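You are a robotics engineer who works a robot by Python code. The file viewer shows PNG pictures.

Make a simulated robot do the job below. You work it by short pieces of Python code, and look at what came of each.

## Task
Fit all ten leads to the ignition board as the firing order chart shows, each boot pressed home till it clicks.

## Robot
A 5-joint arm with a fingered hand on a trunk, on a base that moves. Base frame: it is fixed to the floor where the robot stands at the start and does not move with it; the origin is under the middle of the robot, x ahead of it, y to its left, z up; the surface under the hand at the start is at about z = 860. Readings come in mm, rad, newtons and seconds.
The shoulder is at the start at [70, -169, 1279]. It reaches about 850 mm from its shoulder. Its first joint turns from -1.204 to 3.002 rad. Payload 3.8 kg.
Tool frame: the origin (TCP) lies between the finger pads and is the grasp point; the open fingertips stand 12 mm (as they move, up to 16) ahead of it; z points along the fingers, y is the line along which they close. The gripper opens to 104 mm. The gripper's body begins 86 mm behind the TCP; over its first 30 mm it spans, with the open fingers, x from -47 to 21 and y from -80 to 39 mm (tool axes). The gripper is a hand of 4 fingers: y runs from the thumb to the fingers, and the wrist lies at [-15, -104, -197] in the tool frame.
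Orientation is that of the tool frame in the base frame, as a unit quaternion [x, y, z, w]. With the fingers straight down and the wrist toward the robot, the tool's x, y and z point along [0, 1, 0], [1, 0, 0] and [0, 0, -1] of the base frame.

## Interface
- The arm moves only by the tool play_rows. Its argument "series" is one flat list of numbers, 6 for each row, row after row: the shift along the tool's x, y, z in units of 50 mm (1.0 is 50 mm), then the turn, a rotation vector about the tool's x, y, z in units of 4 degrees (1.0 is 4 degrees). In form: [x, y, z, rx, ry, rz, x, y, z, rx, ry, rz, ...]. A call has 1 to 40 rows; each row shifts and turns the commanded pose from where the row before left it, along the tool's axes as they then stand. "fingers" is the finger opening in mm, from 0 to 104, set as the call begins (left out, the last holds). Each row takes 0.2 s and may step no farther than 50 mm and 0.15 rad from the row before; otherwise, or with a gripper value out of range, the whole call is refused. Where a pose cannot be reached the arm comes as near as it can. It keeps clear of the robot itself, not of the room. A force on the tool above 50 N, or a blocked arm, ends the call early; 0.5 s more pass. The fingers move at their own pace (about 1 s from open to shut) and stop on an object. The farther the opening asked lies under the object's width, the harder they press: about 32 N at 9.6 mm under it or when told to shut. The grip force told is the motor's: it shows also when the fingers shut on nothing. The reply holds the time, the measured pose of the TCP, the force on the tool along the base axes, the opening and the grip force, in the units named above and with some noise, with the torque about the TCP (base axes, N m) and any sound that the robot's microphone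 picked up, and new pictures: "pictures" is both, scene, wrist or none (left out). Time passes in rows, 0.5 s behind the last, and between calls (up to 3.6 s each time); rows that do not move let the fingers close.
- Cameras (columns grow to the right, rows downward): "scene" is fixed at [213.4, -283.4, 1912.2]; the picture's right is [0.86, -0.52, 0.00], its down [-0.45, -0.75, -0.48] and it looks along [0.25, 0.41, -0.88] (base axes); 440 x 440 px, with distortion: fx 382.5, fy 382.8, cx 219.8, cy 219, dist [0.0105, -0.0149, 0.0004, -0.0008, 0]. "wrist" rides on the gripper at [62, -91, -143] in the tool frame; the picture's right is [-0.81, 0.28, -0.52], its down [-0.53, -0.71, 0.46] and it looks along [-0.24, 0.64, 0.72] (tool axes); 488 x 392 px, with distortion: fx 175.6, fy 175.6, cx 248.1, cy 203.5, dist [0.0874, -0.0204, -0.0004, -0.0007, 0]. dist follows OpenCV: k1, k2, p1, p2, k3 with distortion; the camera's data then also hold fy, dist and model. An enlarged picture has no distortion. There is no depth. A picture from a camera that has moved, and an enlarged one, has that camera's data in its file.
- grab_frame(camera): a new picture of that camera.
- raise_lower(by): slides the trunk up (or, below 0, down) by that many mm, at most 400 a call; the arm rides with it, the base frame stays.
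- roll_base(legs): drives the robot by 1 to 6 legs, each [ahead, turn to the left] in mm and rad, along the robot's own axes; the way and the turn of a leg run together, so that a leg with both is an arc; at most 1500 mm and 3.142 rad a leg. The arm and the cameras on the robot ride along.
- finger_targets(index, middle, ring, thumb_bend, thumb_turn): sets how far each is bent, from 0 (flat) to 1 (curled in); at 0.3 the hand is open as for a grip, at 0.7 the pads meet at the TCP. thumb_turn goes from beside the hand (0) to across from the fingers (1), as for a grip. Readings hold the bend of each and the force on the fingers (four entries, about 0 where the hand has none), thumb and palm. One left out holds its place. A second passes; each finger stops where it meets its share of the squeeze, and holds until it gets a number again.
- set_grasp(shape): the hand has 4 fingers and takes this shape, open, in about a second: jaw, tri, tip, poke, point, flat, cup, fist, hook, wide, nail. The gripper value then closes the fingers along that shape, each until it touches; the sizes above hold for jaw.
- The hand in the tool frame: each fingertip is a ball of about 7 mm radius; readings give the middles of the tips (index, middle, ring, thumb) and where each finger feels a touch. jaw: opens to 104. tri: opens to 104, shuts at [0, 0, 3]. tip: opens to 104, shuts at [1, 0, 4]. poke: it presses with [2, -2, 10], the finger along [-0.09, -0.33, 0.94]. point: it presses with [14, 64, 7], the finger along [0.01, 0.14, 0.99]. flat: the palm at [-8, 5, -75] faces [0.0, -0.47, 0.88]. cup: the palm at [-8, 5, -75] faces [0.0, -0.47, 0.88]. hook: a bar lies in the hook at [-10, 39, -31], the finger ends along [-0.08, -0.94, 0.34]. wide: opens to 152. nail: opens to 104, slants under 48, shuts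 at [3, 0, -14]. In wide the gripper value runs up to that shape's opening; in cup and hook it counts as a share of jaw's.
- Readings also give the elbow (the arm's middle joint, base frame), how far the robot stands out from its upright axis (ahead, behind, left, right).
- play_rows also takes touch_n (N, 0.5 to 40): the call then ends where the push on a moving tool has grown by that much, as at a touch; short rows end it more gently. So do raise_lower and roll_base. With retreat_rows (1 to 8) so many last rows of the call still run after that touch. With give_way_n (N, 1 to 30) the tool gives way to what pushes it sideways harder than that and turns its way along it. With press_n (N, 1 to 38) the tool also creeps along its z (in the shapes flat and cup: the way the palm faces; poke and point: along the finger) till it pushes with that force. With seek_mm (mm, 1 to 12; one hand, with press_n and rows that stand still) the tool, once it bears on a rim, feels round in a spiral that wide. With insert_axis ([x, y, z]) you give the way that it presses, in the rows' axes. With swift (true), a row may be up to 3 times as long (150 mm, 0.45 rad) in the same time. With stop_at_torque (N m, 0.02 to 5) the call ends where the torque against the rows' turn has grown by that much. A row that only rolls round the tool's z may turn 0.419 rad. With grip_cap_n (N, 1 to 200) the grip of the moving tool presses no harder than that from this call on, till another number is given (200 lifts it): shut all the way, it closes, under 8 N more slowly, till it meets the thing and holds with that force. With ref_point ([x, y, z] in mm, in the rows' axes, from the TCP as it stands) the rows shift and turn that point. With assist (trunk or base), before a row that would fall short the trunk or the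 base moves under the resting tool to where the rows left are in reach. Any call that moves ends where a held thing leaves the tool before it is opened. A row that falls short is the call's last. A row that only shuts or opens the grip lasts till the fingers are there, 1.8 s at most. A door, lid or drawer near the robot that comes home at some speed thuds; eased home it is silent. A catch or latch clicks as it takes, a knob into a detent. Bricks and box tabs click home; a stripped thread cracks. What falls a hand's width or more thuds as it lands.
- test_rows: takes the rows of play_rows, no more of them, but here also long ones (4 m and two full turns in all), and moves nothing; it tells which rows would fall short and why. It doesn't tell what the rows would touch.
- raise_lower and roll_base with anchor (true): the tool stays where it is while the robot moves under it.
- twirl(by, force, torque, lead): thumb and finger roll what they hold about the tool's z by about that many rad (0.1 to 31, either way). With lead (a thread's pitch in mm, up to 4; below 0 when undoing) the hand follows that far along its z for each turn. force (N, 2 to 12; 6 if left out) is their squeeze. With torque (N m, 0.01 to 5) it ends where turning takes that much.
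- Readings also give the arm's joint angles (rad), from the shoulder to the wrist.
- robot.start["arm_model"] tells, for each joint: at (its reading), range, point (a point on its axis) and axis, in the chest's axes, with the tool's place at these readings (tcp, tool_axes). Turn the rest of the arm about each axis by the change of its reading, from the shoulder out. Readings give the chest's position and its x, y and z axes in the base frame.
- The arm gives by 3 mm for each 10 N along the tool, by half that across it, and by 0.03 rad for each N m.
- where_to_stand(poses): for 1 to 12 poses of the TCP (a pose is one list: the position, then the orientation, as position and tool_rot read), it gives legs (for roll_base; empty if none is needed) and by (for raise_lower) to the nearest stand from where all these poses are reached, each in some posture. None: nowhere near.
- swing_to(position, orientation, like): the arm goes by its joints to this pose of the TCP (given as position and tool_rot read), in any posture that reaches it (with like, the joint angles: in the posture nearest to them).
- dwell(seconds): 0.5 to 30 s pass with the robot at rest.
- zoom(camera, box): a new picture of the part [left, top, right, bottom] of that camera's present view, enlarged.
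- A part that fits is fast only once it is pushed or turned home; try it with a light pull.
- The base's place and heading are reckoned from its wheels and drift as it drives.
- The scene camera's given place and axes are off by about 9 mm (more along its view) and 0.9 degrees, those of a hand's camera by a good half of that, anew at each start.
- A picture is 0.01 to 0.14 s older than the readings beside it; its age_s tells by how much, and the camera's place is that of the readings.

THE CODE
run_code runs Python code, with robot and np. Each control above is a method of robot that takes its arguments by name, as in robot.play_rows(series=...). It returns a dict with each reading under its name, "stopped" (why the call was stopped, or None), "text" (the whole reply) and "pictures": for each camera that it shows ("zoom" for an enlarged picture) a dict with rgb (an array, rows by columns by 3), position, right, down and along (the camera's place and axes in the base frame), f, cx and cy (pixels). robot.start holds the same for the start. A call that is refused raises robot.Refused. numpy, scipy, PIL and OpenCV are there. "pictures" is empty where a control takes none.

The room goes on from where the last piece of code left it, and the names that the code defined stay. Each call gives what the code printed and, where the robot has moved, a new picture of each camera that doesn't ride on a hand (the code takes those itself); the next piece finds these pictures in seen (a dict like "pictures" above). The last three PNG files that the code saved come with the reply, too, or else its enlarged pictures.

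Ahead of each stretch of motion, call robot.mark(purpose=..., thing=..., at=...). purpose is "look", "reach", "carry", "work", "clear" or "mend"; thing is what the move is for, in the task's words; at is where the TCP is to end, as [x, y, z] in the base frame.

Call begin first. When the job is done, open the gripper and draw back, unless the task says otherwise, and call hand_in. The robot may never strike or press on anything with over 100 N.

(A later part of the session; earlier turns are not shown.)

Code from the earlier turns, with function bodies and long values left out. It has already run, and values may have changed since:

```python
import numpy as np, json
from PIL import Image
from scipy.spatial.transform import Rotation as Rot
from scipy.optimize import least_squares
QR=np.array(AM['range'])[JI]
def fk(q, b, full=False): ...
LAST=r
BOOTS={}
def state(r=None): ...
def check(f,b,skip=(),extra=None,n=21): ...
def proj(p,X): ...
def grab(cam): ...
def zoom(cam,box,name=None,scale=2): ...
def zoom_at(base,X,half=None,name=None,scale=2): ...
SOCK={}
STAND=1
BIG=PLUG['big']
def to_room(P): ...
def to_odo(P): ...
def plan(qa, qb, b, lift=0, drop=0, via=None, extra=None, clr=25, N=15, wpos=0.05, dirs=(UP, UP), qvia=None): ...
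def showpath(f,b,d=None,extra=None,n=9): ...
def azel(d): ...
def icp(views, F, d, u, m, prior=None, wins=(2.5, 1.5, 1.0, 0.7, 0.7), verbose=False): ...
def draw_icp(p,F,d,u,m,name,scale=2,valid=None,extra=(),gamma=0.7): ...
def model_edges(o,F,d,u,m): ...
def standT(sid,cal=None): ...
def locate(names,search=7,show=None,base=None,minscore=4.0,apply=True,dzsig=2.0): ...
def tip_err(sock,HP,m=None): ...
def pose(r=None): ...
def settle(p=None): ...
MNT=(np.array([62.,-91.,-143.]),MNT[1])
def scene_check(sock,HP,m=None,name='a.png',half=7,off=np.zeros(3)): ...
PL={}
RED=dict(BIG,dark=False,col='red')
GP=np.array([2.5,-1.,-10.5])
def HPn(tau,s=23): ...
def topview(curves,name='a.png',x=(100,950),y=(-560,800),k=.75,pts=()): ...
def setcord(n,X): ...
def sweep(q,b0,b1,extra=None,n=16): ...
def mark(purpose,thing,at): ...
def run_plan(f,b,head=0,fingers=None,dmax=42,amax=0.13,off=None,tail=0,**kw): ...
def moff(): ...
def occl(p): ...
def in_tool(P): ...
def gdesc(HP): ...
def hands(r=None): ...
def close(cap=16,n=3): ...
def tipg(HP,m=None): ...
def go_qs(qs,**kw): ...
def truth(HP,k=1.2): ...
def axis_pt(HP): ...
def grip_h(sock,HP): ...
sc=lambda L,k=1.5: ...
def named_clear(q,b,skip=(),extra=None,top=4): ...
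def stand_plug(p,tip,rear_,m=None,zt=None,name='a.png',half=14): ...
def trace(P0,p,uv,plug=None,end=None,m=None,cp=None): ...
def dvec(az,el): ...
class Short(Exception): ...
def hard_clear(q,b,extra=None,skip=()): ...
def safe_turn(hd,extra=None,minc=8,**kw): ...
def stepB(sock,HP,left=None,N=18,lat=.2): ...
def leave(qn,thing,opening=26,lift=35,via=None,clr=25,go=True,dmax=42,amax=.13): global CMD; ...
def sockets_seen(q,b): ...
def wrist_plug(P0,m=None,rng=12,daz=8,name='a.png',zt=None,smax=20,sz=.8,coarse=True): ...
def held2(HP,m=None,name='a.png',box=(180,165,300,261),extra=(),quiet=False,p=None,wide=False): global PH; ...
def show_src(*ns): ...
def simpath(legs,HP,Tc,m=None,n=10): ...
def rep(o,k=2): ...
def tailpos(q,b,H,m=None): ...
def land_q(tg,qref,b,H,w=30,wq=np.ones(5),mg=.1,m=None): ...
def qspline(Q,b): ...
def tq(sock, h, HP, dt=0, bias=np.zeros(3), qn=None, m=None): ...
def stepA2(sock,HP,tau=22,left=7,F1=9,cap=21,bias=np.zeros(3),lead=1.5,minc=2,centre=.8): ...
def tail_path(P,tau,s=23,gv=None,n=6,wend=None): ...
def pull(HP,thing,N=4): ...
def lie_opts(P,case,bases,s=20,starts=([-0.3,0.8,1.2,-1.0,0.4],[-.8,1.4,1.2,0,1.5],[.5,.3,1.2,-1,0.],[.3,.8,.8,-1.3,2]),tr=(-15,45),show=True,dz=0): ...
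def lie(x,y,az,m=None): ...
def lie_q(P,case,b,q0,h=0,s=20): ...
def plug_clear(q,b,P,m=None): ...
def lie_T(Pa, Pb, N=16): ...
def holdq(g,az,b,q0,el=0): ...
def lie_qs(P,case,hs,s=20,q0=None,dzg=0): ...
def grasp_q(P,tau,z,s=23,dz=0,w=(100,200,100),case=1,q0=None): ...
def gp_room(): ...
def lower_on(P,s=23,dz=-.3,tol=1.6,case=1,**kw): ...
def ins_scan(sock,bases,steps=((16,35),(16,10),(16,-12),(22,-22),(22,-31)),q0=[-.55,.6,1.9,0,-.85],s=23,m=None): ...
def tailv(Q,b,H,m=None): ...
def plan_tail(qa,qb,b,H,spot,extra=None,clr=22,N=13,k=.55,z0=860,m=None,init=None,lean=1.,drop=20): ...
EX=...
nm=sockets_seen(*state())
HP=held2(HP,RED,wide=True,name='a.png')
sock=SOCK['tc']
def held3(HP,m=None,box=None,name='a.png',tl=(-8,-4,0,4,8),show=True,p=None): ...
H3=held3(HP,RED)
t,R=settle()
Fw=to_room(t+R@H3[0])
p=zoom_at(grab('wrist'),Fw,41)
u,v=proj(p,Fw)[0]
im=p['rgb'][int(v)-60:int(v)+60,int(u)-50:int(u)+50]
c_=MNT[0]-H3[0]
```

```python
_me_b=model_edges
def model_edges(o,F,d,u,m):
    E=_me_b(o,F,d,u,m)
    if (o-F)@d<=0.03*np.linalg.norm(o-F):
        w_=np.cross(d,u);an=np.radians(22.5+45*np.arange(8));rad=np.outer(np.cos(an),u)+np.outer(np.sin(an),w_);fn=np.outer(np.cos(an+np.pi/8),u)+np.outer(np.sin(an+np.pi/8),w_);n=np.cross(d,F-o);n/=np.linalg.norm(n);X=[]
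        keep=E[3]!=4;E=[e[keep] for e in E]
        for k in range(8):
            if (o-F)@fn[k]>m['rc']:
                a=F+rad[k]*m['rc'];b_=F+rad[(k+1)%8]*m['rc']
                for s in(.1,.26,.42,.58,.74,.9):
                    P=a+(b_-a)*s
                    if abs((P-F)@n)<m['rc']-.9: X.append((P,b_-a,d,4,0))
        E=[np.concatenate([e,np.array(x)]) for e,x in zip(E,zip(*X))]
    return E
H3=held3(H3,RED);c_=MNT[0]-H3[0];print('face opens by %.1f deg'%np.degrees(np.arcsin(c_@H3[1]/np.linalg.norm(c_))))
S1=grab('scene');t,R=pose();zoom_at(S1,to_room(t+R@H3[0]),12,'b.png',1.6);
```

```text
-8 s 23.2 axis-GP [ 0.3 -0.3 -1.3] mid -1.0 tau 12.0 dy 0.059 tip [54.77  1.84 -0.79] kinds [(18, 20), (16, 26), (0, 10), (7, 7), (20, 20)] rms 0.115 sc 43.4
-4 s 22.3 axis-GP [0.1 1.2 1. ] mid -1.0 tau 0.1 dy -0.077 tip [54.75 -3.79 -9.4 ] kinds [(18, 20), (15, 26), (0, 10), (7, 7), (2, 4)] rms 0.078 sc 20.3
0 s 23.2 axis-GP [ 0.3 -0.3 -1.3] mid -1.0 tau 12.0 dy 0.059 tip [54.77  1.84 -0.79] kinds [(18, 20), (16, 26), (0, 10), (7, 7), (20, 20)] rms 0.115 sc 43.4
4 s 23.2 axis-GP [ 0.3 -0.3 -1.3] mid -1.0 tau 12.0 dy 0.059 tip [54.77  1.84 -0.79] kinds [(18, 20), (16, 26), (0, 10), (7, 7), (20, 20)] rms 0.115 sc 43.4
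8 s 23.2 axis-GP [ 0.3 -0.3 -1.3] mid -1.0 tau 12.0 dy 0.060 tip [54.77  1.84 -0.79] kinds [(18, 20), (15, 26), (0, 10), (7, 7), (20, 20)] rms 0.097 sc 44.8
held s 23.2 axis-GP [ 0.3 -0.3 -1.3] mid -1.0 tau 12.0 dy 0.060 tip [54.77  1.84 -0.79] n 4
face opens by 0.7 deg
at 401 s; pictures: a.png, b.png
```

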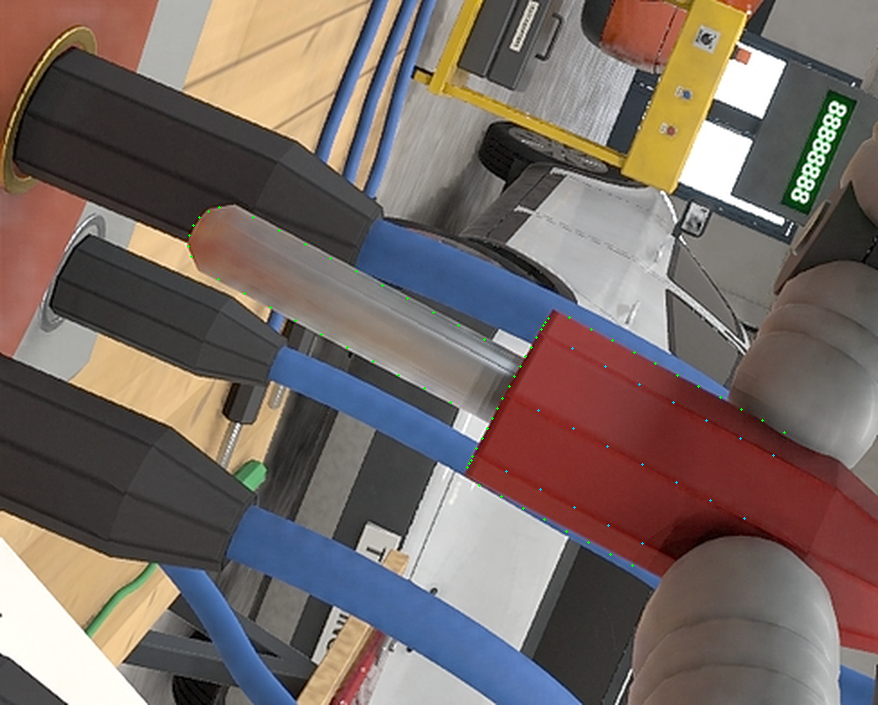

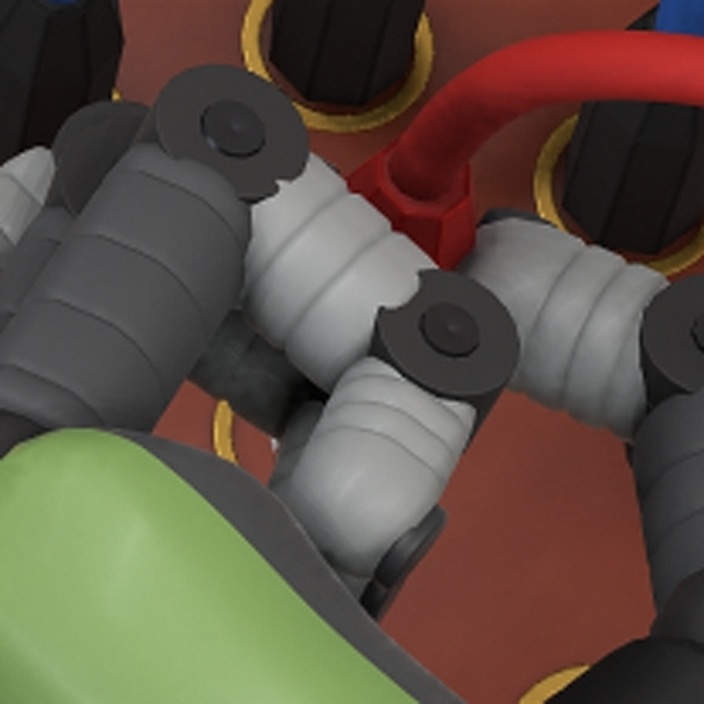

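```python
def along(H,mm,m=None):
    # turn the held plug about the pinch so that its tip goes mm along the line of sight
    m=m or BIG;F,d,u=H;s=(F-GP)@d;c=F-d*s;v=F-MNT[0];ax=np.cross(d,v);ax/=np.linalg.norm(ax);Rr=Rot.from_rotvec(ax*mm/(s+m['pin']));d2=Rr.apply(d);return c+d2*s,d2,Rr.apply(u)
HP=along(H3,1.0);print(gdesc(HP),tipg(HP))
q,b=state();H=truth(HP);q1=tq(sock,22,H,0,np.array([-3,-2,0]));q2=tq(sock,9,H,0,qn=q1);print([named_clear(x,b,(),None,2) for x in(q1,q2)])
mark('carry','red lead into the centre tower',fk(q2,b)[0]);go_qs([(q+q1)/2,q1,(q1+q2*2)/3,q2,q2]);hands();settle()
H3=held3(HP,RED,tl=(-3,0,3));locate(['tc','t4','t3'],dzsig=.5);print(tip_err(sock,truth(H3)),tip_err(sock,truth(HP)))
S1=grab('scene');scene_check(sock,truth(HP),RED,name='b.png');
```

```text
s 23.2 axis-GP [ 0.3 -0.3 -1.3] mid -1.0 tau 12.9 dy 0.070 [54.56  2.38  0.02]
[[(12, 'tip', 'cordL8'), (20, 'tip', 'cordL7')], [(11, 'tip', 'cordL8'), (14, 'tip', 'cordL7')]]
t402 pos[ 515.1  -26.4 1009. ] q[-0.55  0.57  1.71  0.24 -1.  ] b(16.0 -200.0 58.85 z1472.9) F[0.0, -0.4, -0.9] gap8.4 ff15.8  
   rows 5 err [-0.9  0.5 -1. ] [-0.1  0.1  0. ]
  tips [2.6, 12.3, -14.3] [2.7, -14.4, -14.4] ff [14.6, 0.0, 0.1, 0.1, 14.0, 0.1] touch [[2.7, 6.2, -11.5], [2.3, -8.4, -14.4]] M [0.03, 0.0, 0.01]
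-3 s 23.3 axis-GP [ 0.   0.5 -0.2] mid -1.0 tau 11.5 dy 0.050 tip [54.68  2.14 -0.06] kinds [(16, 20), (18, 26), (0, 10), (7, 7), (19, 19)] rms 0.090 sc 51.2
0 s 23.3 axis-GP [ 0.   0.5 -0.2] mid -1.0 tau 11.5 dy 0.050 tip [54.68  2.14 -0.06] kinds [(16, 20), (18, 26), (0, 10), (7, 7), (19, 19)] rms 0.090 sc 51.2
3 s 23.3 axis-GP [ 0.   0.5 -0.2] mid -1.0 tau 11.5 dy 0.050 tip [54.68  2.14 -0.05] kinds [(16, 20), (18, 26), (0, 10), (7, 7), (19, 19)] rms 0.090 sc 51.2
held s 23.3 axis-GP [ 0.   0.5 -0.2] mid -1.0 tau 11.5 dy 0.050 tip [54.68  2.14 -0.06] n 3
locate: shift [ 0.51  0.42 -0.68] turn -0.01 {'tc': 0.01, 't4': 0.07, 't3': 0.05}
[ 0.32 -0.54  8.56] [ 0.26 -0.28  8.65]
px per mm [[6.3, -3.7], [-4.3, -6.2], [0.8, -2.8]]
at 402 s; pictures: scene, a.png, b.png
```

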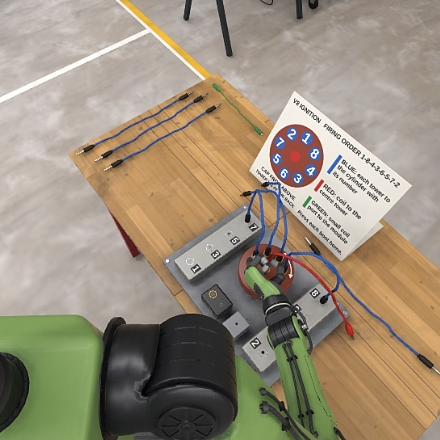

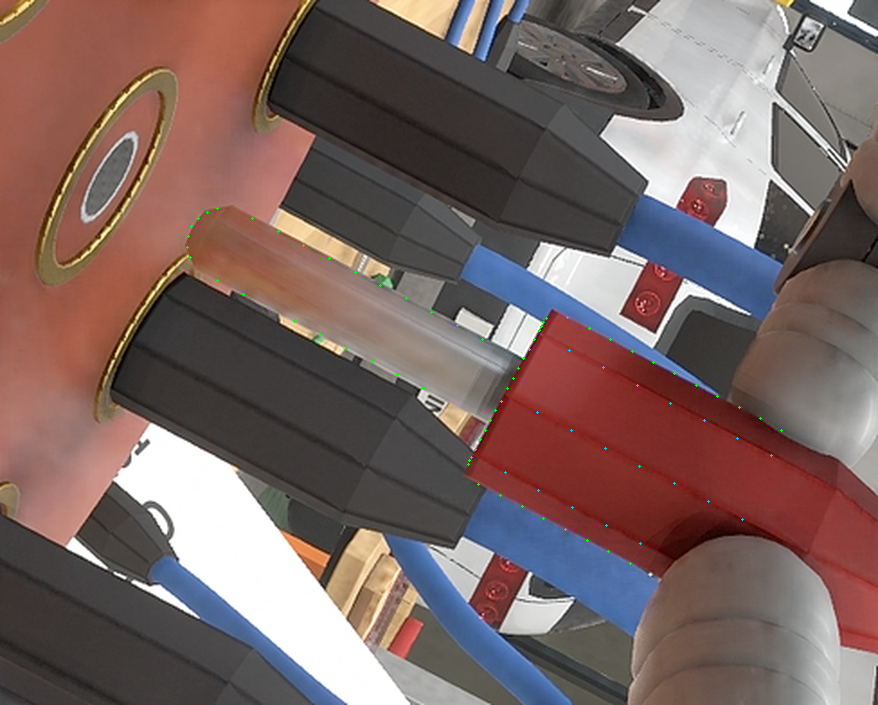

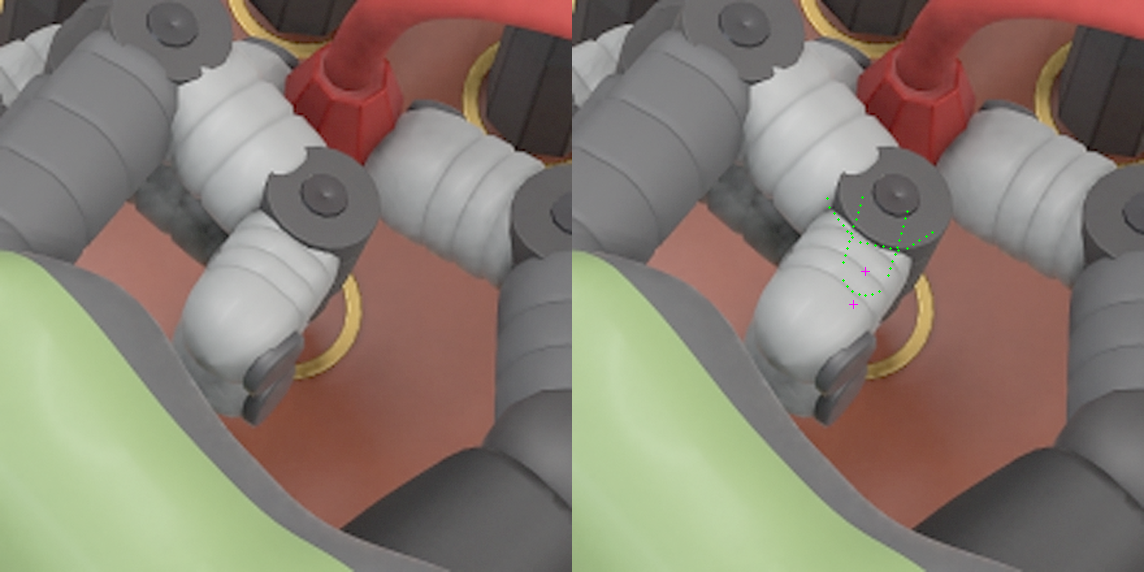

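```python
def feed2(sock,HP,hs=(6,3,1,-.5,-2,-4,-6.5,-9),dt=0,bias=np.zeros(3),m=None,minc=3,touch_n=3.5):
    H=truth(HP);qs=[];qq=None
    for h in hs: qq=tq(sock,h,H,dt,bias,qq,m);qs.append(qq)
    c=hard_clear(qq,state()[1],None,('tip',));print('clear',c)
    if c[0]<minc: raise Short('feed not clear')
    r=go_qs(qs,touch_n=touch_n);hands();settle();print('tip-socket',tip_err(sock,H,m))
    zoom_at(grab('wrist'),sock+[0,0,10],41,'a.png',1.5);return r
mark('work','red lead into the centre tower',to_odo(sock)+[10,5,24]);r=feed2(sock,HP,m=RED)
```

```text
clear (17, 'finger', 'boott7')
t404 pos[514.8 -27.  991.3] q[-0.52  0.52  1.66  0.25 -1.04] b(15.9 -199.9 58.86 z1472.9) F[0.9, 2.3, -0.7] gap8.4 ff15.8  
   rows 8 err [-1.2 -0.2 -1.1] [-0.3 -0.2 -0. ]
  tips [2.6, 12.3, -14.3] [2.7, -14.4, -14.4] ff [15.1, 0.0, 0.1, 0.0, 13.9, 0.0] touch [[4.8, 6.2, -11.3], [1.6, -9.3, -13.5]] M [0.06, 0.02, -0.01]
tip-socket [-0.94 -2.18 -8.77]
at 404 s; pictures: scene, a.png
```

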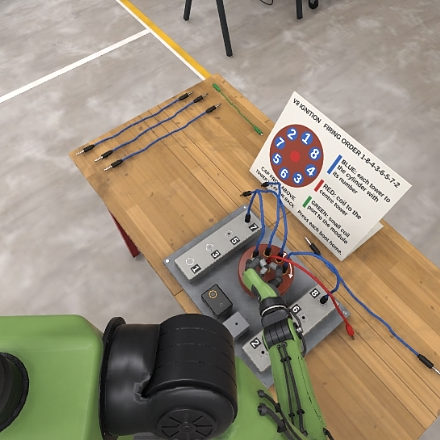

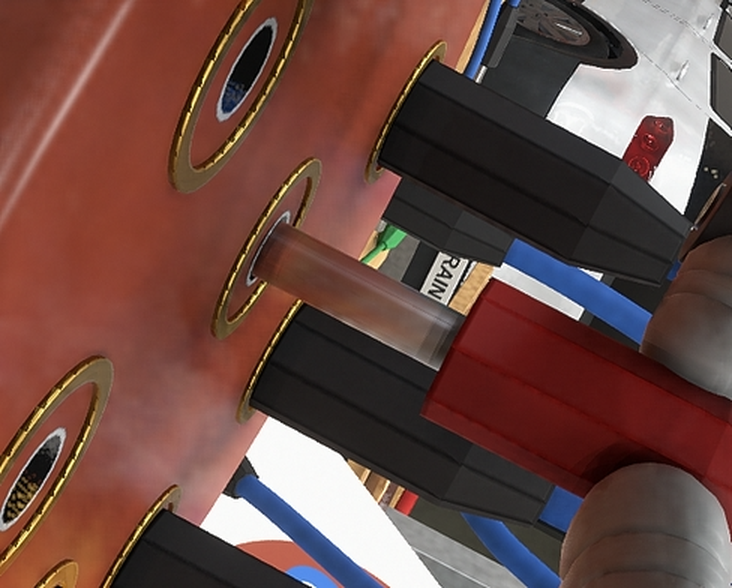

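```python
r=stepA2(sock,HP,tau=22,centre=.8)
H2=held2(HPn(22,22),RED,wide=True,box=(165,155,285,251),name='a.png');print(named_clear(*state(),(),None,4))
```

```text
gh [-1.03 -2.23 44.44] clear [(16, 'finger', 'boott7'), (15, 'finger', 'boott7'), (13, 'finger', 'boott7'), (12, 'finger', 'boott7'), (12, 'finger', 'boott7'), (11, 'thenar', 'cap')]
t406 pos[515.6 -26.  977. ] q[-0.5   0.5   1.72  0.03 -0.93] b(11.7 -201.2 58.85 z1472.7) F[-0.3, 0.3, 14.4] gap9.1 ff21.6  ['mean force: [-1.01, -0.57, 13.99]']
   rows 8 err [-3.3  2.6  5. ] [-0.3 -0.4  0.1]
  tips [2.6, 12.3, -14.3] [1.7, -14.1, -15.5] ff [21.1, 0.1, 0.0, 0.0, 21.1, 0.0] touch [[3.5, 6.9, -11.3], [-0.1, -9.5, -15.0]] M [0.06, 0.18, 0.0]
  grip pt [ 0.47  2.44 29.92] s 23.2
  moment at pin [0.19 0.01] shift [ 0.2 -2.3]
s 20.5 axis-GP [ 0.2  0.4 -0.5] mid -0.9 tau 19.7 dy 0.029 roll 15 tilt 3.1 fit 67/78 tip 7 0.08 fc 1.0 tip [50.2   0.83  6.02]
[(7, 'tip', 'boott7'), (13, 'tip', 'boott8'), (15, 'thenar', 'cap'), (16, 'tip', 'cordL7')]
at 406 s; pictures: scene, a.png
```

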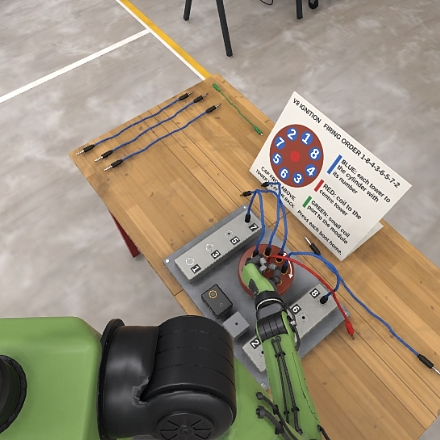

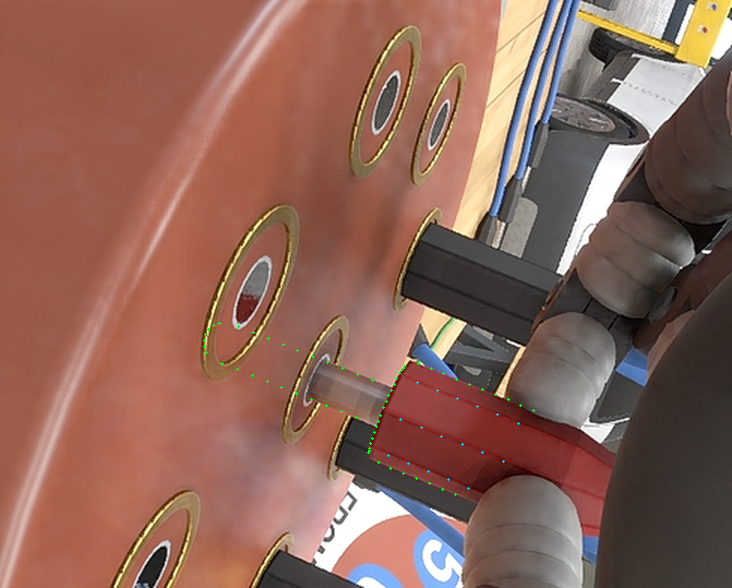

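```python
HP=H2;r=stepB(sock,HP,left=grip_h(sock,HP)[2]-axis_pt(HP)[1]-.5,N=18)
zoom_at(grab('wrist'),sock+[0,0,10],41,'a.png',1.5);
```

```text
moment at pin [0.19 0.01] shift [ 0.2 -2.3]
clear (7, 'thenar', 'cap')
t407 pos[515.3 -28.  967. ] q[-0.49  0.47  1.68  0.06 -0.94] b(14.1 -199.7 58.86 z1473.6) F[-1.6, 3.7, 9.6] gap9.2 ff21.4  ['mean force: [-1.22, 3.62, 9.61]', 'heard: snap']
   rows 8 err [-4.1  3.7  5.6] [-0.3 -0.4  0.3]
  tips [2.6, 12.3, -14.3] [0.9, -12.6, -15.6] ff [22.1, 0.0, 0.1, 0.1, 18.5, 0.0] touch [[5.3, 6.5, -11.5], [0.0, -8.7, -15.0]] M [0.08, 0.14, -0.04]
  grip pt [ 1.21  1.55 19.39] s 20.6
  moment at pin [0.03 0.02] shift [ 0.2 -0.4]
at 407 s; pictures: scene, a.png
```

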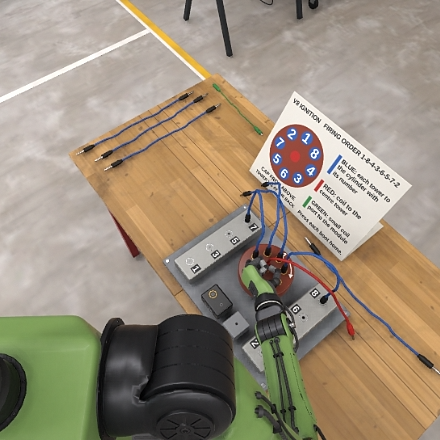

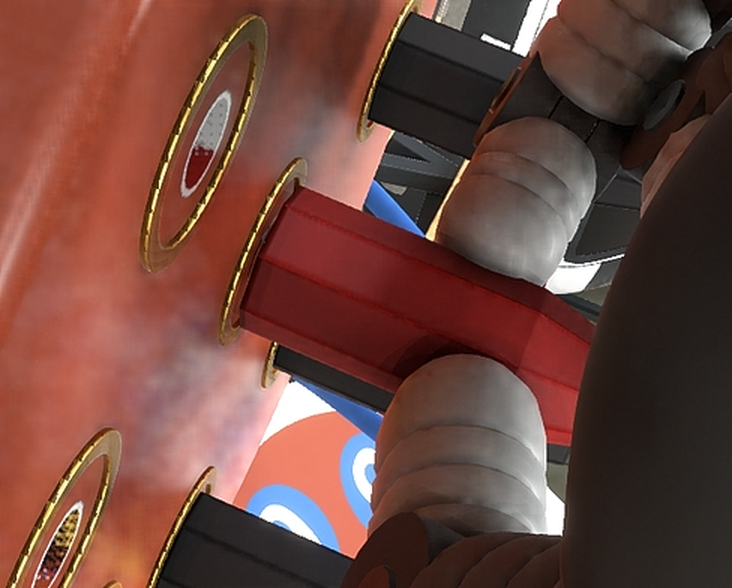

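```python
r=pull(HP,'centre tower boot');BOOTS['tc']=SOCK['tc']
zoom_at(grab('wrist'),sock+[0,0,10],41,'a.png',1.5)
S1=grab('scene');pb=zoom('scene',[260,230,380,350],'b.png',2)
```

```text
t409 pos[516.4 -27.5 967.3] q[-0.49  0.47  1.69  0.04 -0.95] b(15.1 -201.3 58.85 z1473.2) F[-2.0, 1.0, 2.9] gap9.2 ff21.4  ['mean force: [-1.32, 1.6, 2.46]']
   rows 6 err [-1.7  1.   0.5] [-0.  -0.1 -0.2]
t410 pos[516.6 -25.6 968.1] q[-0.5   0.47  1.71  0.02 -0.95] b(17.3 -200.0 58.84 z1473.1) F[-0.8, -1.8, -8.8] gap9.0 ff20.6  ['mean force: [0.02, -1.18, -7.71]']
   rows 4 err [-0.2  0.6 -3.5] [ 0.1  0.2 -0.2]
moved [-0.46  1.79  3.79]
at 410 s; pictures: scene, a.png, b.png
```

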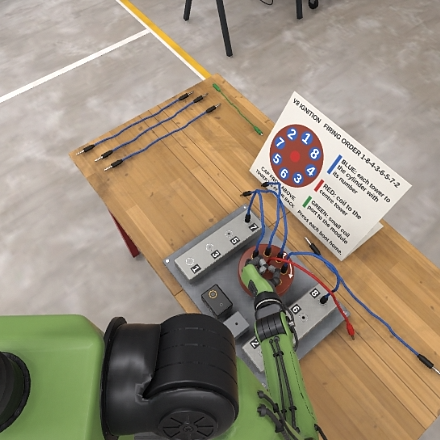

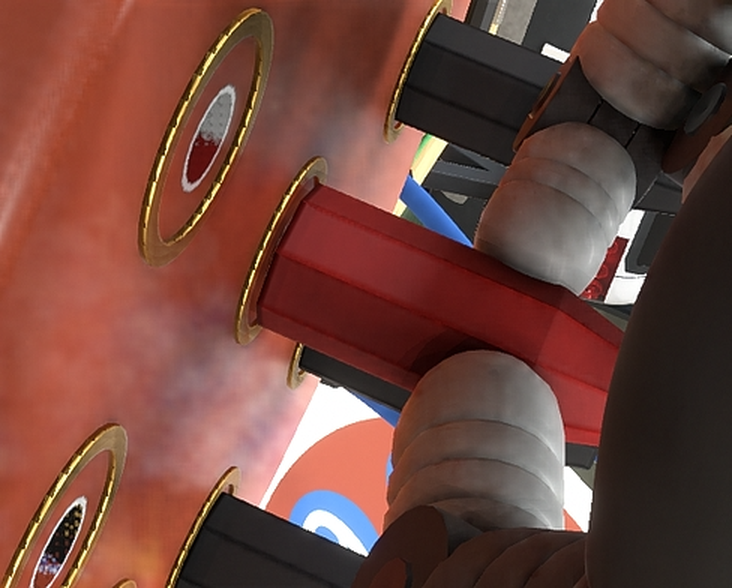

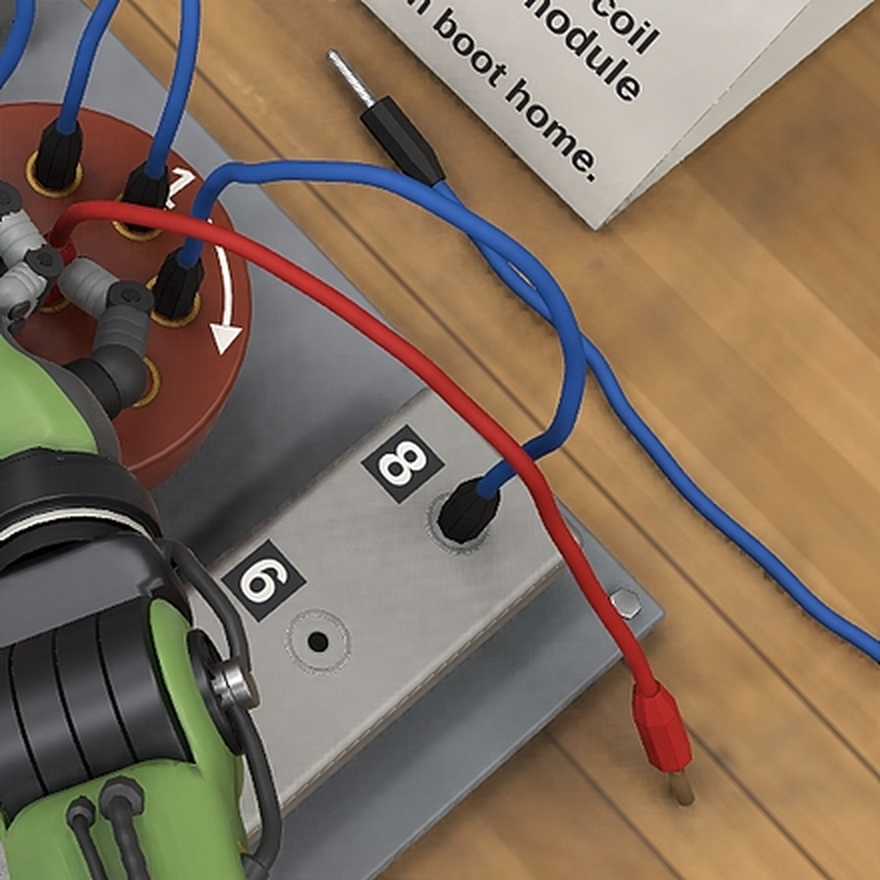

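```python
Prt=stand_plug(pb,sc([684,795],2),sc([650,690],2),RED,name='a.png');PL['redT']=Prt
uv=sc([[60,240],[75,215],[130,212],[200,230],[290,275],[380,345],[470,410],[530,480],[570,545],[620,625],[650,688]],2)
Xr,Trr=trace(SOCK['tc']+[0,0,40],pb,uv,plug=Prt);setcord('red',Xr)
q,b=state();print('b7R');PL['b7R']=lie(750,-438,-77)
lie_opts(PL['b7R'],-1,[(b[0],b[1],hd,z) for hd in (58.85,47,41,35) for z in (1320,1380,1420,1470)],s=16,starts=([.2,.7,.9,-.7,.2],),tr=(0,45))
print('lay');lie_opts(lie(460,-520,-139),-1,[(b[0],b[1],hd,z) for hd in (47,44,41,38) for z in (1420,1450,1473)],s=16,tr=(-15,50),starts=([-0.34,.77,1.57,-1.8,1.2],))
print('L');lie_opts(lie(815,-262,40),1,[(b[0],b[1],hd,z) for hd in (47,44,41,38) for z in (1290,1310,1330,1350,1370)],23,tr=(15,28),starts=([.34,.5,1.2,-1.1,1.5],))
print('t4');ins_scan(SOCK['t4'],[(b[0],b[1],hd,z) for hd in (47,50,53,56,59) for z in (1430,1473)]);
```

```text
face [ 620.78 -265.4   885.02] az -77.8 el -55.2 fit 82/101 0.07
top 1064 rms 1.0
b7R
   0 hd 59 z 1380 [-0.52  1.01  1.11 -0.8   1.01] tau 42 e 0.0 [(29, 'palm', 'table'), (39, 'cam', 'cordred')]
   1 hd 59 z 1420 [-0.4   0.92  0.9  -0.59  0.96] tau 36 e 0.0 [(33, 'palm', 'table'), (54, 'cam', 'cordred')]
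   2 hd 59 z 1470 [-0.1   0.81  0.43 -0.24  0.77] tau 30 e 0.0 [(37, 'palm', 'table'), (68, 'cam', 'cordred')]
   3 hd 47 z 1320 [-0.28  1.01  1.34 -1.02  0.68] tau 44 e 0.0 [(28, 'palm', 'table'), (35, 'cam', 'cordred')]
   4 hd 47 z 1380 [-0.18  0.89  1.12 -0.79  0.65] tau 36 e 0.0 [(33, 'palm', 'table'), (52, 'cam', 'cordred')]
   5 hd 47 z 1420 [-0.09  0.82  0.92 -0.61  0.6 ] tau 32 e 0.0 [(35, 'palm', 'table'), (62, 'cam', 'cordred')]
   6 hd 47 z 1470 [ 0.15  0.72  0.47 -0.3   0.46] tau 28 e 0.0 [(37, 'palm', 'table'), (72, 'cam', 'cordred')]
   7 hd 41 z 1320 [-0.09  0.9   1.33 -1.    0.48] tau 40 e 0.0 [(30, 'palm', 'table'), (45, 'cam', 'cordred')]
   8 hd 41 z 1380 [-0.02  0.8   1.1  -0.78  0.46] tau 34 e 0.0 [(34, 'palm', 'table'), (59, 'cam', 'cordred')]
   9 hd 41 z 1420 [ 0.07  0.74  0.89 -0.61  0.42] tau 30 e 0.0 [(36, 'palm', 'table'), (67, 'cam', 'cordred')]
   10 hd 41 z 1470 [ 0.29  0.66  0.42 -0.29  0.3 ] tau 27 e 0.0 [(38, 'palm', 'table'), (76, 'cam', 'cordred')]
   11 hd 35 z 1320 [ 0.08  0.78  1.3  -0.98  0.3 ] tau 36 e 0.0 [(33, 'palm', 'table'), (54, 'cam', 'cordred')]
   12 hd 35 z 1380 [ 0.14  0.7   1.07 -0.77  0.29] tau 31 e 0.0 [(36, 'palm', 'table'), (65, 'cam', 'cordred')]
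   13 hd 35 z 1420 [ 0.21  0.65  0.85 -0.61  0.26] tau 28 e 0.0 [(37, 'palm', 'table'), (71, 'cam', 'cordred')]
   14 hd 35 z 1470 [ 0.52  0.58  0.19 -0.19  0.11] tau 25 e 0.1 [(39, 'palm', 'table'), (80, 'cam', 'cordred')]
lay
   0 hd 47 z 1473 [-0.32  0.62  1.11 -1.58  1.37] tau 47 e 0.0 [(25, 'palm', 'table'), (85, 'cam', 'plate')]
   1 hd 44 z 1450 [-0.34  0.65  1.26 -1.66  1.35] tau 46 e 0.0 [(26, 'palm', 'table'), (87, 'cam', 'plate')]
   2 hd 44 z 1473 [-0.36  0.63  1.22 -1.54  1.42] tau 40 e 0.0 [(30, 'palm', 'table'), (96, 'cam', 'plate')]
   3 hd 41 z 1420 [-0.35  0.68  1.4  -1.77  1.31] tau 46 e 0.0 [(26, 'palm', 'table'), (87, 'cam', 'plate')]
   4 hd 41 z 1450 [-0.37  0.65  1.35 -1.62  1.4 ] tau 39 e 0.0 [(31, 'palm', 'table'), (99, 'cam', 'plate')]
   5 hd 41 z 1473 [-0.4   0.64  1.32 -1.48  1.49] tau 33 e 0.0 [(35, 'palm', 'table'), (111, 'cam', 'plate')]
   6 hd 38 z 1420 [-0.37  0.68  1.48 -1.72  1.36] tau 39 e 0.0 [(31, 'palm', 'table'), (98, 'cam', 'plate')]
   7 hd 38 z 1450 [-0.4   0.66  1.44 -1.55  1.46] tau 32 e 0.0 [(35, 'palm', 'table'), (114, 'cam', 'plate')]
   8 hd 38 z 1473 [-0.46  0.66  1.42 -1.37  1.59] tau 23 e 0.0 [(40, 'palm', 'table'), (132, 'cam', 'plate')]
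L
   0 hd 44 z 1370 [ 0.25  0.68  0.97 -0.94  1.71] tau 21 e 0.6 [(30, 'palm', 'table'), (41, 'wrist', 'cordred')]
   1 hd 41 z 1330 [ 0.32  0.66  1.09 -1.12  1.6 ] tau 18 e 0.0 [(33, 'palm', 'table'), (45, 'fore', 'cordred')]
   2 hd 41 z 1350 [ 0.26  0.65  1.06 -0.97  1.69] tau 24 e 2.6 [(28, 'palm', 'table'), (39, 'wrist', 'cordred')]
   3 hd 38 z 1290 [ 0.36  0.64  1.21 -1.22  1.55] tau 19 e 0.0 [(32, 'palm', 'table'), (42, 'fore', 'cordred')]
   4 hd 38 z 1310 [ 0.27  0.65  1.21 -1.04  1.69] tau 27 e 1.1 [(25, 'palm', 'table'), (34, 'wrist', 'cordred')]
t4
xy [  17. -200.] hd 47 z 1430 [-0.46  0.35  1.88 -0.15 -1.  ] zaz [19, 17, 15, 12, 11] [5, 4, 0, -2, -2] ('tip', 'boottc') sv70
xy [  17. -200.] hd 47 z 1473 [-0.42  0.28  1.71 -0.02 -1.06] zaz [15, 14, 13, 10, 10] [4, 2, -2, -3, -3] ('tip', 'boottc') sv71
xy [  17. -200.] hd 50 z 1430 [-0.52  0.47  1.87 -0.06 -0.91] zaz [31, 25, 22, 18, 17] [10, 9, 4, 1, 1] ('tip', 'boottc') sv67
xy [  17. -200.] hd 50 z 1473 [-0.46  0.37  1.71  0.03 -0.99] zaz [23, 20, 18, 15, 15] [7, 6, 1, 0, -1] ('tip', 'boottc') sv70
xy [  17. -200.] hd 53 z 1430 [-0.58  0.59  1.84  0.05 -0.82] zaz [45, 36, 31, 26, 25] [15, 16, 9, 6, 5] ('tip', 'boottc') sv64
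xy [  17. -200.] hd 53 z 1473 [-0.51  0.46  1.69  0.11 -0.92] zaz [32, 27, 24, 21, 20] [10, 11, 5, 3, 3] ('tip', 'boottc') sv68
xy [  17. -200.] hd 56 z 1430 [-0.64  0.72  1.78  0.21 -0.75] zaz [56, 47, 40, 35, 33] [12, 21, 15, 12, 11] ('tip', 'boottc') sv64
xy [  17. -200.] hd 56 z 1473 [-0.56  0.55  1.66  0.21 -0.85] zaz [41, 35, 31, 27, 26] [14, 16, 10, 7, 6] ('tip', 'boottc') sv67
xy [  17. -200.] hd 59 z 1430 [-0.69  0.83  1.71  0.38 -0.7 ] zaz [65, 56, 49, 45, 42] [9, 23, 21, 19, 14] ('thumb', 'cordred') sv70
xy [  17. -200.] hd 59 z 1473 [-0.61  0.63  1.61  0.32 -0.8 ] zaz [50, 43, 38, 34, 33] [14, 19, 14, 12, 11] ('tip', 'boottc') sv67
at 410 s; pictures: a.png
```

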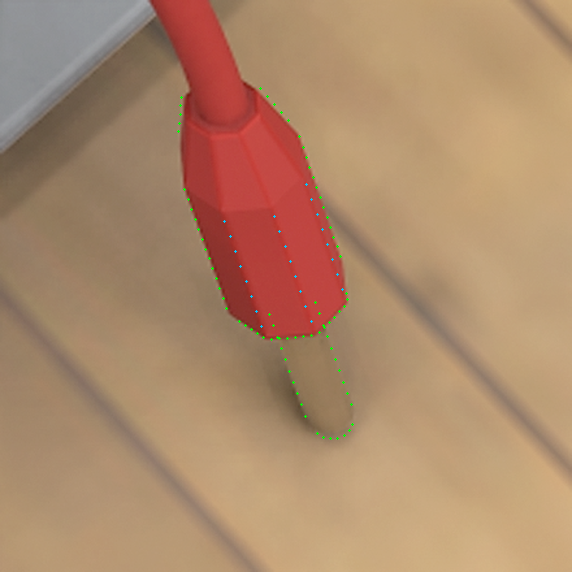

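```python
def back_q(dist=55,up=25):
    q,b=state();t,R=fk(q,b);zh=R[:,2]*[1,1,0];zh/=np.linalg.norm(zh);g=t+R@GP-zh*dist+[0,0,up]
    return least_squares(lambda x:np.r_[fk(x,b)[0]+fk(x,b)[1]@GP-g,Rot.from_matrix(R.T@fk(x,b)[1]).as_rotvec()*80],q,bounds=(QR[:,0]+.05,QR[:,1]-.05)).x
q,b=state();qb=back_q(55,25);bt=b.copy();bt[2]=np.radians(41);bg=bt.copy();bg[3]=1420
qg=lie_q(PL['b7R'],-1,bg,[0.07,0.74,0.89,-0.61,0.42],0,16)
f=leave(qb,'centre tower boot',opening=24,lift=25,go=False);print(check(f,b),sweep(qb,b,bt))
f2=plan(qb,qg,bt,clr=35);showpath(f2,bt,None,None,7);print(check(f2,bt,(),None,31))
```

```text
[ 0.07  0.74  0.89 -0.61  0.42] tau 30 e 0.0 [(0, 'tip', 'table'), (67, 'cam', 'cordred')]
0.00 [505. -32. 971.]  [-0.5   0.47  1.71  0.02 -0.95] (-0.4, 'curl', 'boottc')
0.20 [483. -44. 982.]  [-0.58  0.51  1.81 -0.01 -0.88] (16.7, 'tip', 'boottc')
0.40 [480. -45. 983.]  [-0.58  0.51  1.82 -0.02 -0.87] (19.0, 'tip', 'boottc')
0.60 [476. -48. 984.]  [-0.6   0.51  1.83 -0.02 -0.89] (23.3, 'tip', 'boottc')
0.80 [466. -51. 989.]  [-0.63  0.51  1.86 -0.03 -0.91] (28.6, 'tip', 'cap')
1.00 [454. -53. 995.]  [-0.66  0.51  1.91 -0.04 -0.94] (34.5, 'tip', 'cap')
(((-0.4, 'curl', 'boottc'), np.float64(0.0)), np.float64(0.49)) ((34.5, 'tip', 'cap'), np.float64(0.0))
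0.00 [ 478. -194.  995.]  [-0.66  0.51  1.91 -0.04 -0.94] (59.4, 'tip', 'bankR')
0.17 [ 516. -243.  978.]  [-0.65  0.69  1.84 -0.13 -0.7 ] (39.9, 'tip', 'bankR')
0.33 [ 554. -297.  961.]  [-0.63  0.8   1.74 -0.21 -0.47] (40.5, 'finger', 'bankR')
0.50 [ 599. -346.  946.]  [-0.54  0.83  1.6  -0.3  -0.25] (34.9, 'finger', 'cordred')
0.67 [ 651. -381.  936.]  [-0.38  0.8   1.41 -0.4  -0.02] (61.2, 'tip', 'table')
0.83 [ 698. -413.  927.]  [-0.16  0.77  1.17 -0.5   0.2 ] (55.3, 'tip', 'table')
1.00 [ 732. -442.  924.]  [ 0.07  0.74  0.89 -0.61  0.42] (53.6, 'tip', 'table')
(((33.2, 'finger', 'cordred'), np.float64(0.47)), np.float64(0.49))
at 410 s; pictures: none, as the robot has not moved
```

```python
f=leave(qb,'centre tower boot',opening=24,lift=25,dmax=25)
mark('reach','blue lead for tower 4, right boot',fk(qg,bt)[0]);safe_turn(41);settle();CMD=pose()
q,b=state();f2=plan(q,qg,b,clr=35);run_plan(f2,b,off=moff(),dmax=38,amax=.12,fingers=26);settle();CMD=pose()
P=wrist_plug(PL['b7R'],name='a.png');S1=grab('scene')
```

```text
0.00 [505. -32. 971.]  [-0.5   0.47  1.71  0.02 -0.95] (-0.4, 'curl', 'boottc')
0.20 [483. -44. 982.]  [-0.58  0.51  1.81 -0.01 -0.88] (16.7, 'tip', 'boottc')
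0.40 [480. -45. 983.]  [-0.58  0.51  1.82 -0.02 -0.87] (19.0, 'tip', 'boottc')
0.60 [476. -48. 984.]  [-0.6   0.51  1.83 -0.02 -0.89] (23.3, 'tip', 'boottc')
0.80 [466. -51. 989.]  [-0.63  0.51  1.86 -0.03 -0.91] (28.6, 'tip', 'cap')
1.00 [454. -53. 995.]  [-0.66  0.51  1.91 -0.04 -0.94] (34.5, 'tip', 'cap')
t413 pos[464.1 -47.2 990. ] q[-0.65  0.5   1.9  -0.03 -0.95] b(14.9 -201.7 58.86 z1473.8) F[-1.5, 0.3, -0.1] gap24.2 ff0.1  
   rows 5 err [-2.1 -1.5 -2. ] [ 0.2 -0.2  0.1]
turn (33, 'tip', 'cap') (32.7, 'tip', 'cap')
t414 pos[ 490.9 -193.6  988.9] q[-0.65  0.5   1.89 -0.03 -0.95] b(14.9 -201.3 40.82 z1473.8) F[0.1, -0.4, 0.0] gap24.3 ff0.0  
t418 pos[ 730.4 -452.   912.5] q[ 0.07  0.74  0.9  -0.62  0.42] b(14.6 -201.7 40.87 z1473.8) F[0.1, 0.6, 0.2] gap26.3 ff0.1  
   rows 17 err [-0.9  3.2 -0.9] [ 0.2  0.1 -0. ]
face [ 748.38 -438.67  869.17] az -78.9 el 5.4 score 1.00 fit 92/106 0.09 moved [-1.62 -0.67  1.77] u [0.46 0.17 0.87]
at 418 s; pictures: scene, a.png
```

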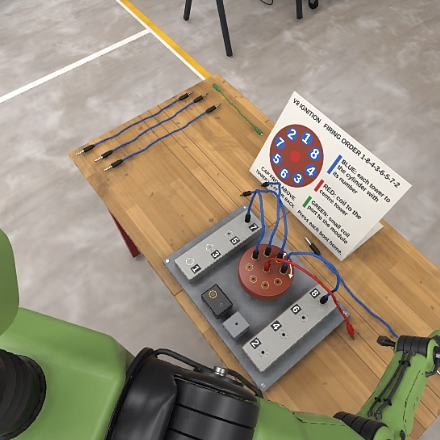

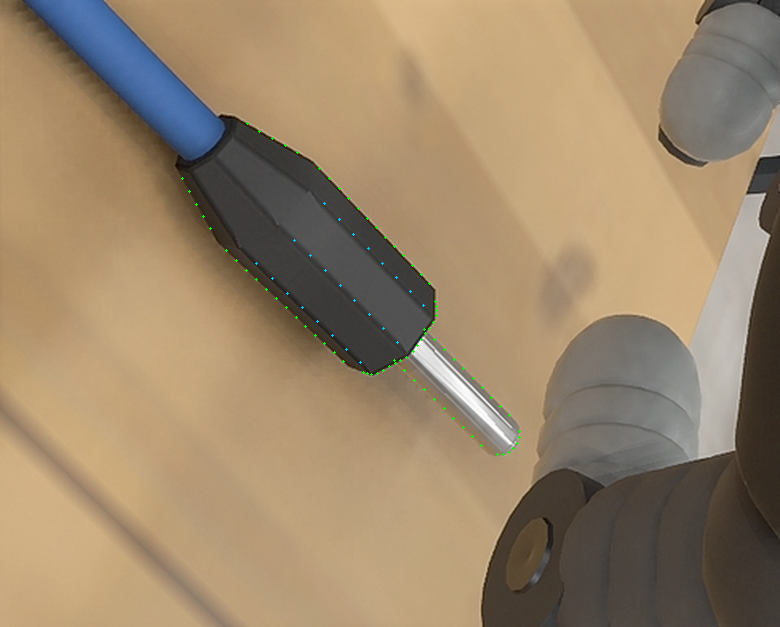

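```python
Pb=(np.r_[P[0][:2],867.4],dvec(azel(P[1])[0],0),P[2])
r=lower_on(Pb,s=17,dz=-.8,tol=2.5,touch_n=6);hands();Ft,dt,_=in_tool(Pb);s_=(Ft-GP)@dt;print('s %.1f'%s_,Ft-dt*s_-GP,dt)
zoom('wrist',[180,165,300,261],'a.png',1.5);
```

```text
to go [  1.39   1.4  -52.23]
trunk (37, 'palm', 'table')
t422 pos[ 730.9 -454.1  860.6] q[ 0.07  0.74  0.89 -0.61  0.42] b(14.6 -200.5 40.87 z1421.2) F[0.3, -0.5, -0.9] gap26.3 ff0.0  
dead reckoning s 14.3 axis-GP [-0.5  2.4 -0.7] mid -0.9 tau 149.7 dy -0.027
  tips [2.2, 19.6, -13.4] [1.7, -21.4, -14.9] ff [0.1, 0.0, 0.1, 0.0, 0.0, 0.1] touch None M [0.01, 0.0, -0.03]
s 14.3 [-0.47  2.43 -0.67] [-0.86 -0.03  0.5 ]
at 422 s; pictures: scene, a.png
```

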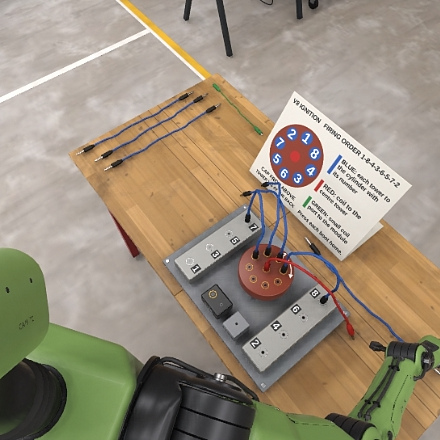

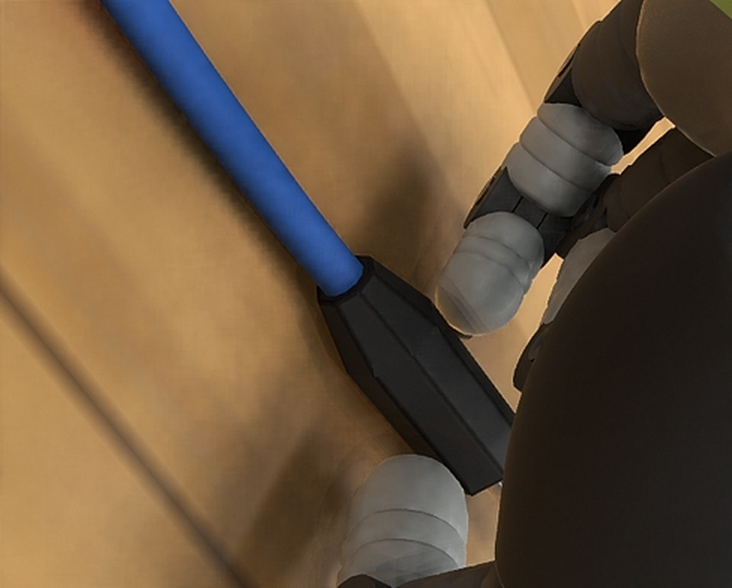

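```python
r=close(16,5);settle();zoom('wrist',[180,165,300,261],'a.png',1.2)
q,b=state();bl=b.copy();bl[3]=1473;t,R=pose();HB=in_tool(Pb);Tb=lie_T(Pb,PL['b7L'])
ql=lie_q(lie(460,-520,-139),-1,bl,[-0.4,.64,1.32,-1.48,1.49],4,14)
q1=holdq((775,-540,1035),-86,bl,q);q2=holdq((735,-605,1100),-100,bl,q1);q3=holdq((590,-595,1010),-124,bl,(q2+ql)/2)
fD=qspline([q,q1,q2,q3,ql],bl);print(check(fD,bl,('tip','finger','thumb')))
o=simpath([('b',q,b,bl),('q',fD,bl)],HB,Tb,n=10);rep(o[10:],1)
topview([(X,(0,0,255)) for X,_ in o[::2]],'b.png',pts=[X[-1] for X,_ in o],y=(-750,300),k=.8)
```

```text
t424 pos[ 730.8 -453.6  860.6] q[ 0.07  0.74  0.89 -0.61  0.42] b(14.5 -200.4 40.87 z1421.2) F[-1.0, 0.5, 1.5] gap10.0 ff7.3  ['mean force: [-0.09, 0.05, 0.41]']
  tips [2.9, 12.5, -13.5] [3.6, -15.3, -14.7] ff [8.0, 0.0, 0.0, 0.0, 8.6, 0.0] touch [[1.8, 7.4, -11.0], [1.5, -8.5, -10.3]] M [0.0, 0.03, -0.02]
[-0.39  0.64  1.32 -1.5   1.47] tau 34 e 0.0 [(4, 'tip', 'table'), (112, 'cam', 'plate')]
[-0.02  0.98  0.99 -0.85  0.45] e 0.0 pin [-88.  16.]
[-0.18  1.12  1.13 -1.21  0.58] e 0.0 pin [-102.   28.]
[-0.3   0.93  1.25 -1.59  0.92] e 0.0 pin [-126.   27.]
(((24.6, 'thenar', 'table'), np.float64(1.0)), np.float64(0.39))
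   rear [ 740. -399.  919.] tail [657.  12. 866.] [101.   1.] top 919
   rear [ 763. -446.  963.] tail [669. -48. 863.] [104.  -4.] top 963
   rear [ 775. -495. 1009.] tail [ 687. -112.  862.] [105.  -7.] top 1009
   rear [ 771. -544. 1056.] tail [ 705. -181.  860.] [103. -12.] top 1056
   rear [ 747. -580. 1087.] tail [ 716. -232.  860.] [ 99. -16.] top 1087
   rear [ 704. -593. 1079.] tail [ 717. -241.  860.] [ 93. -14.] top 1079
   rear [ 650. -590. 1040.] tail [ 719. -239.  864.] [90. -1.] top 1040
   rear [ 598. -575.  992.] tail [ 723. -227.  867.] [89.  3.] top 992
   rear [ 556. -553.  947.] tail [ 739. -209.  867.] [84.  2.] top 947
   rear [ 522. -526.  906.] tail [ 756. -198.  867.] [77.  2.] top 906
   rear [ 492. -497.  869.] tail [ 771. -196.  866.] [67.  2.] top 869
   rear [ 492. -497.  869.] tail [ 771. -196.  866.] [67.  2.] top 869
at 424 s; pictures: scene, a.png, b.png
```

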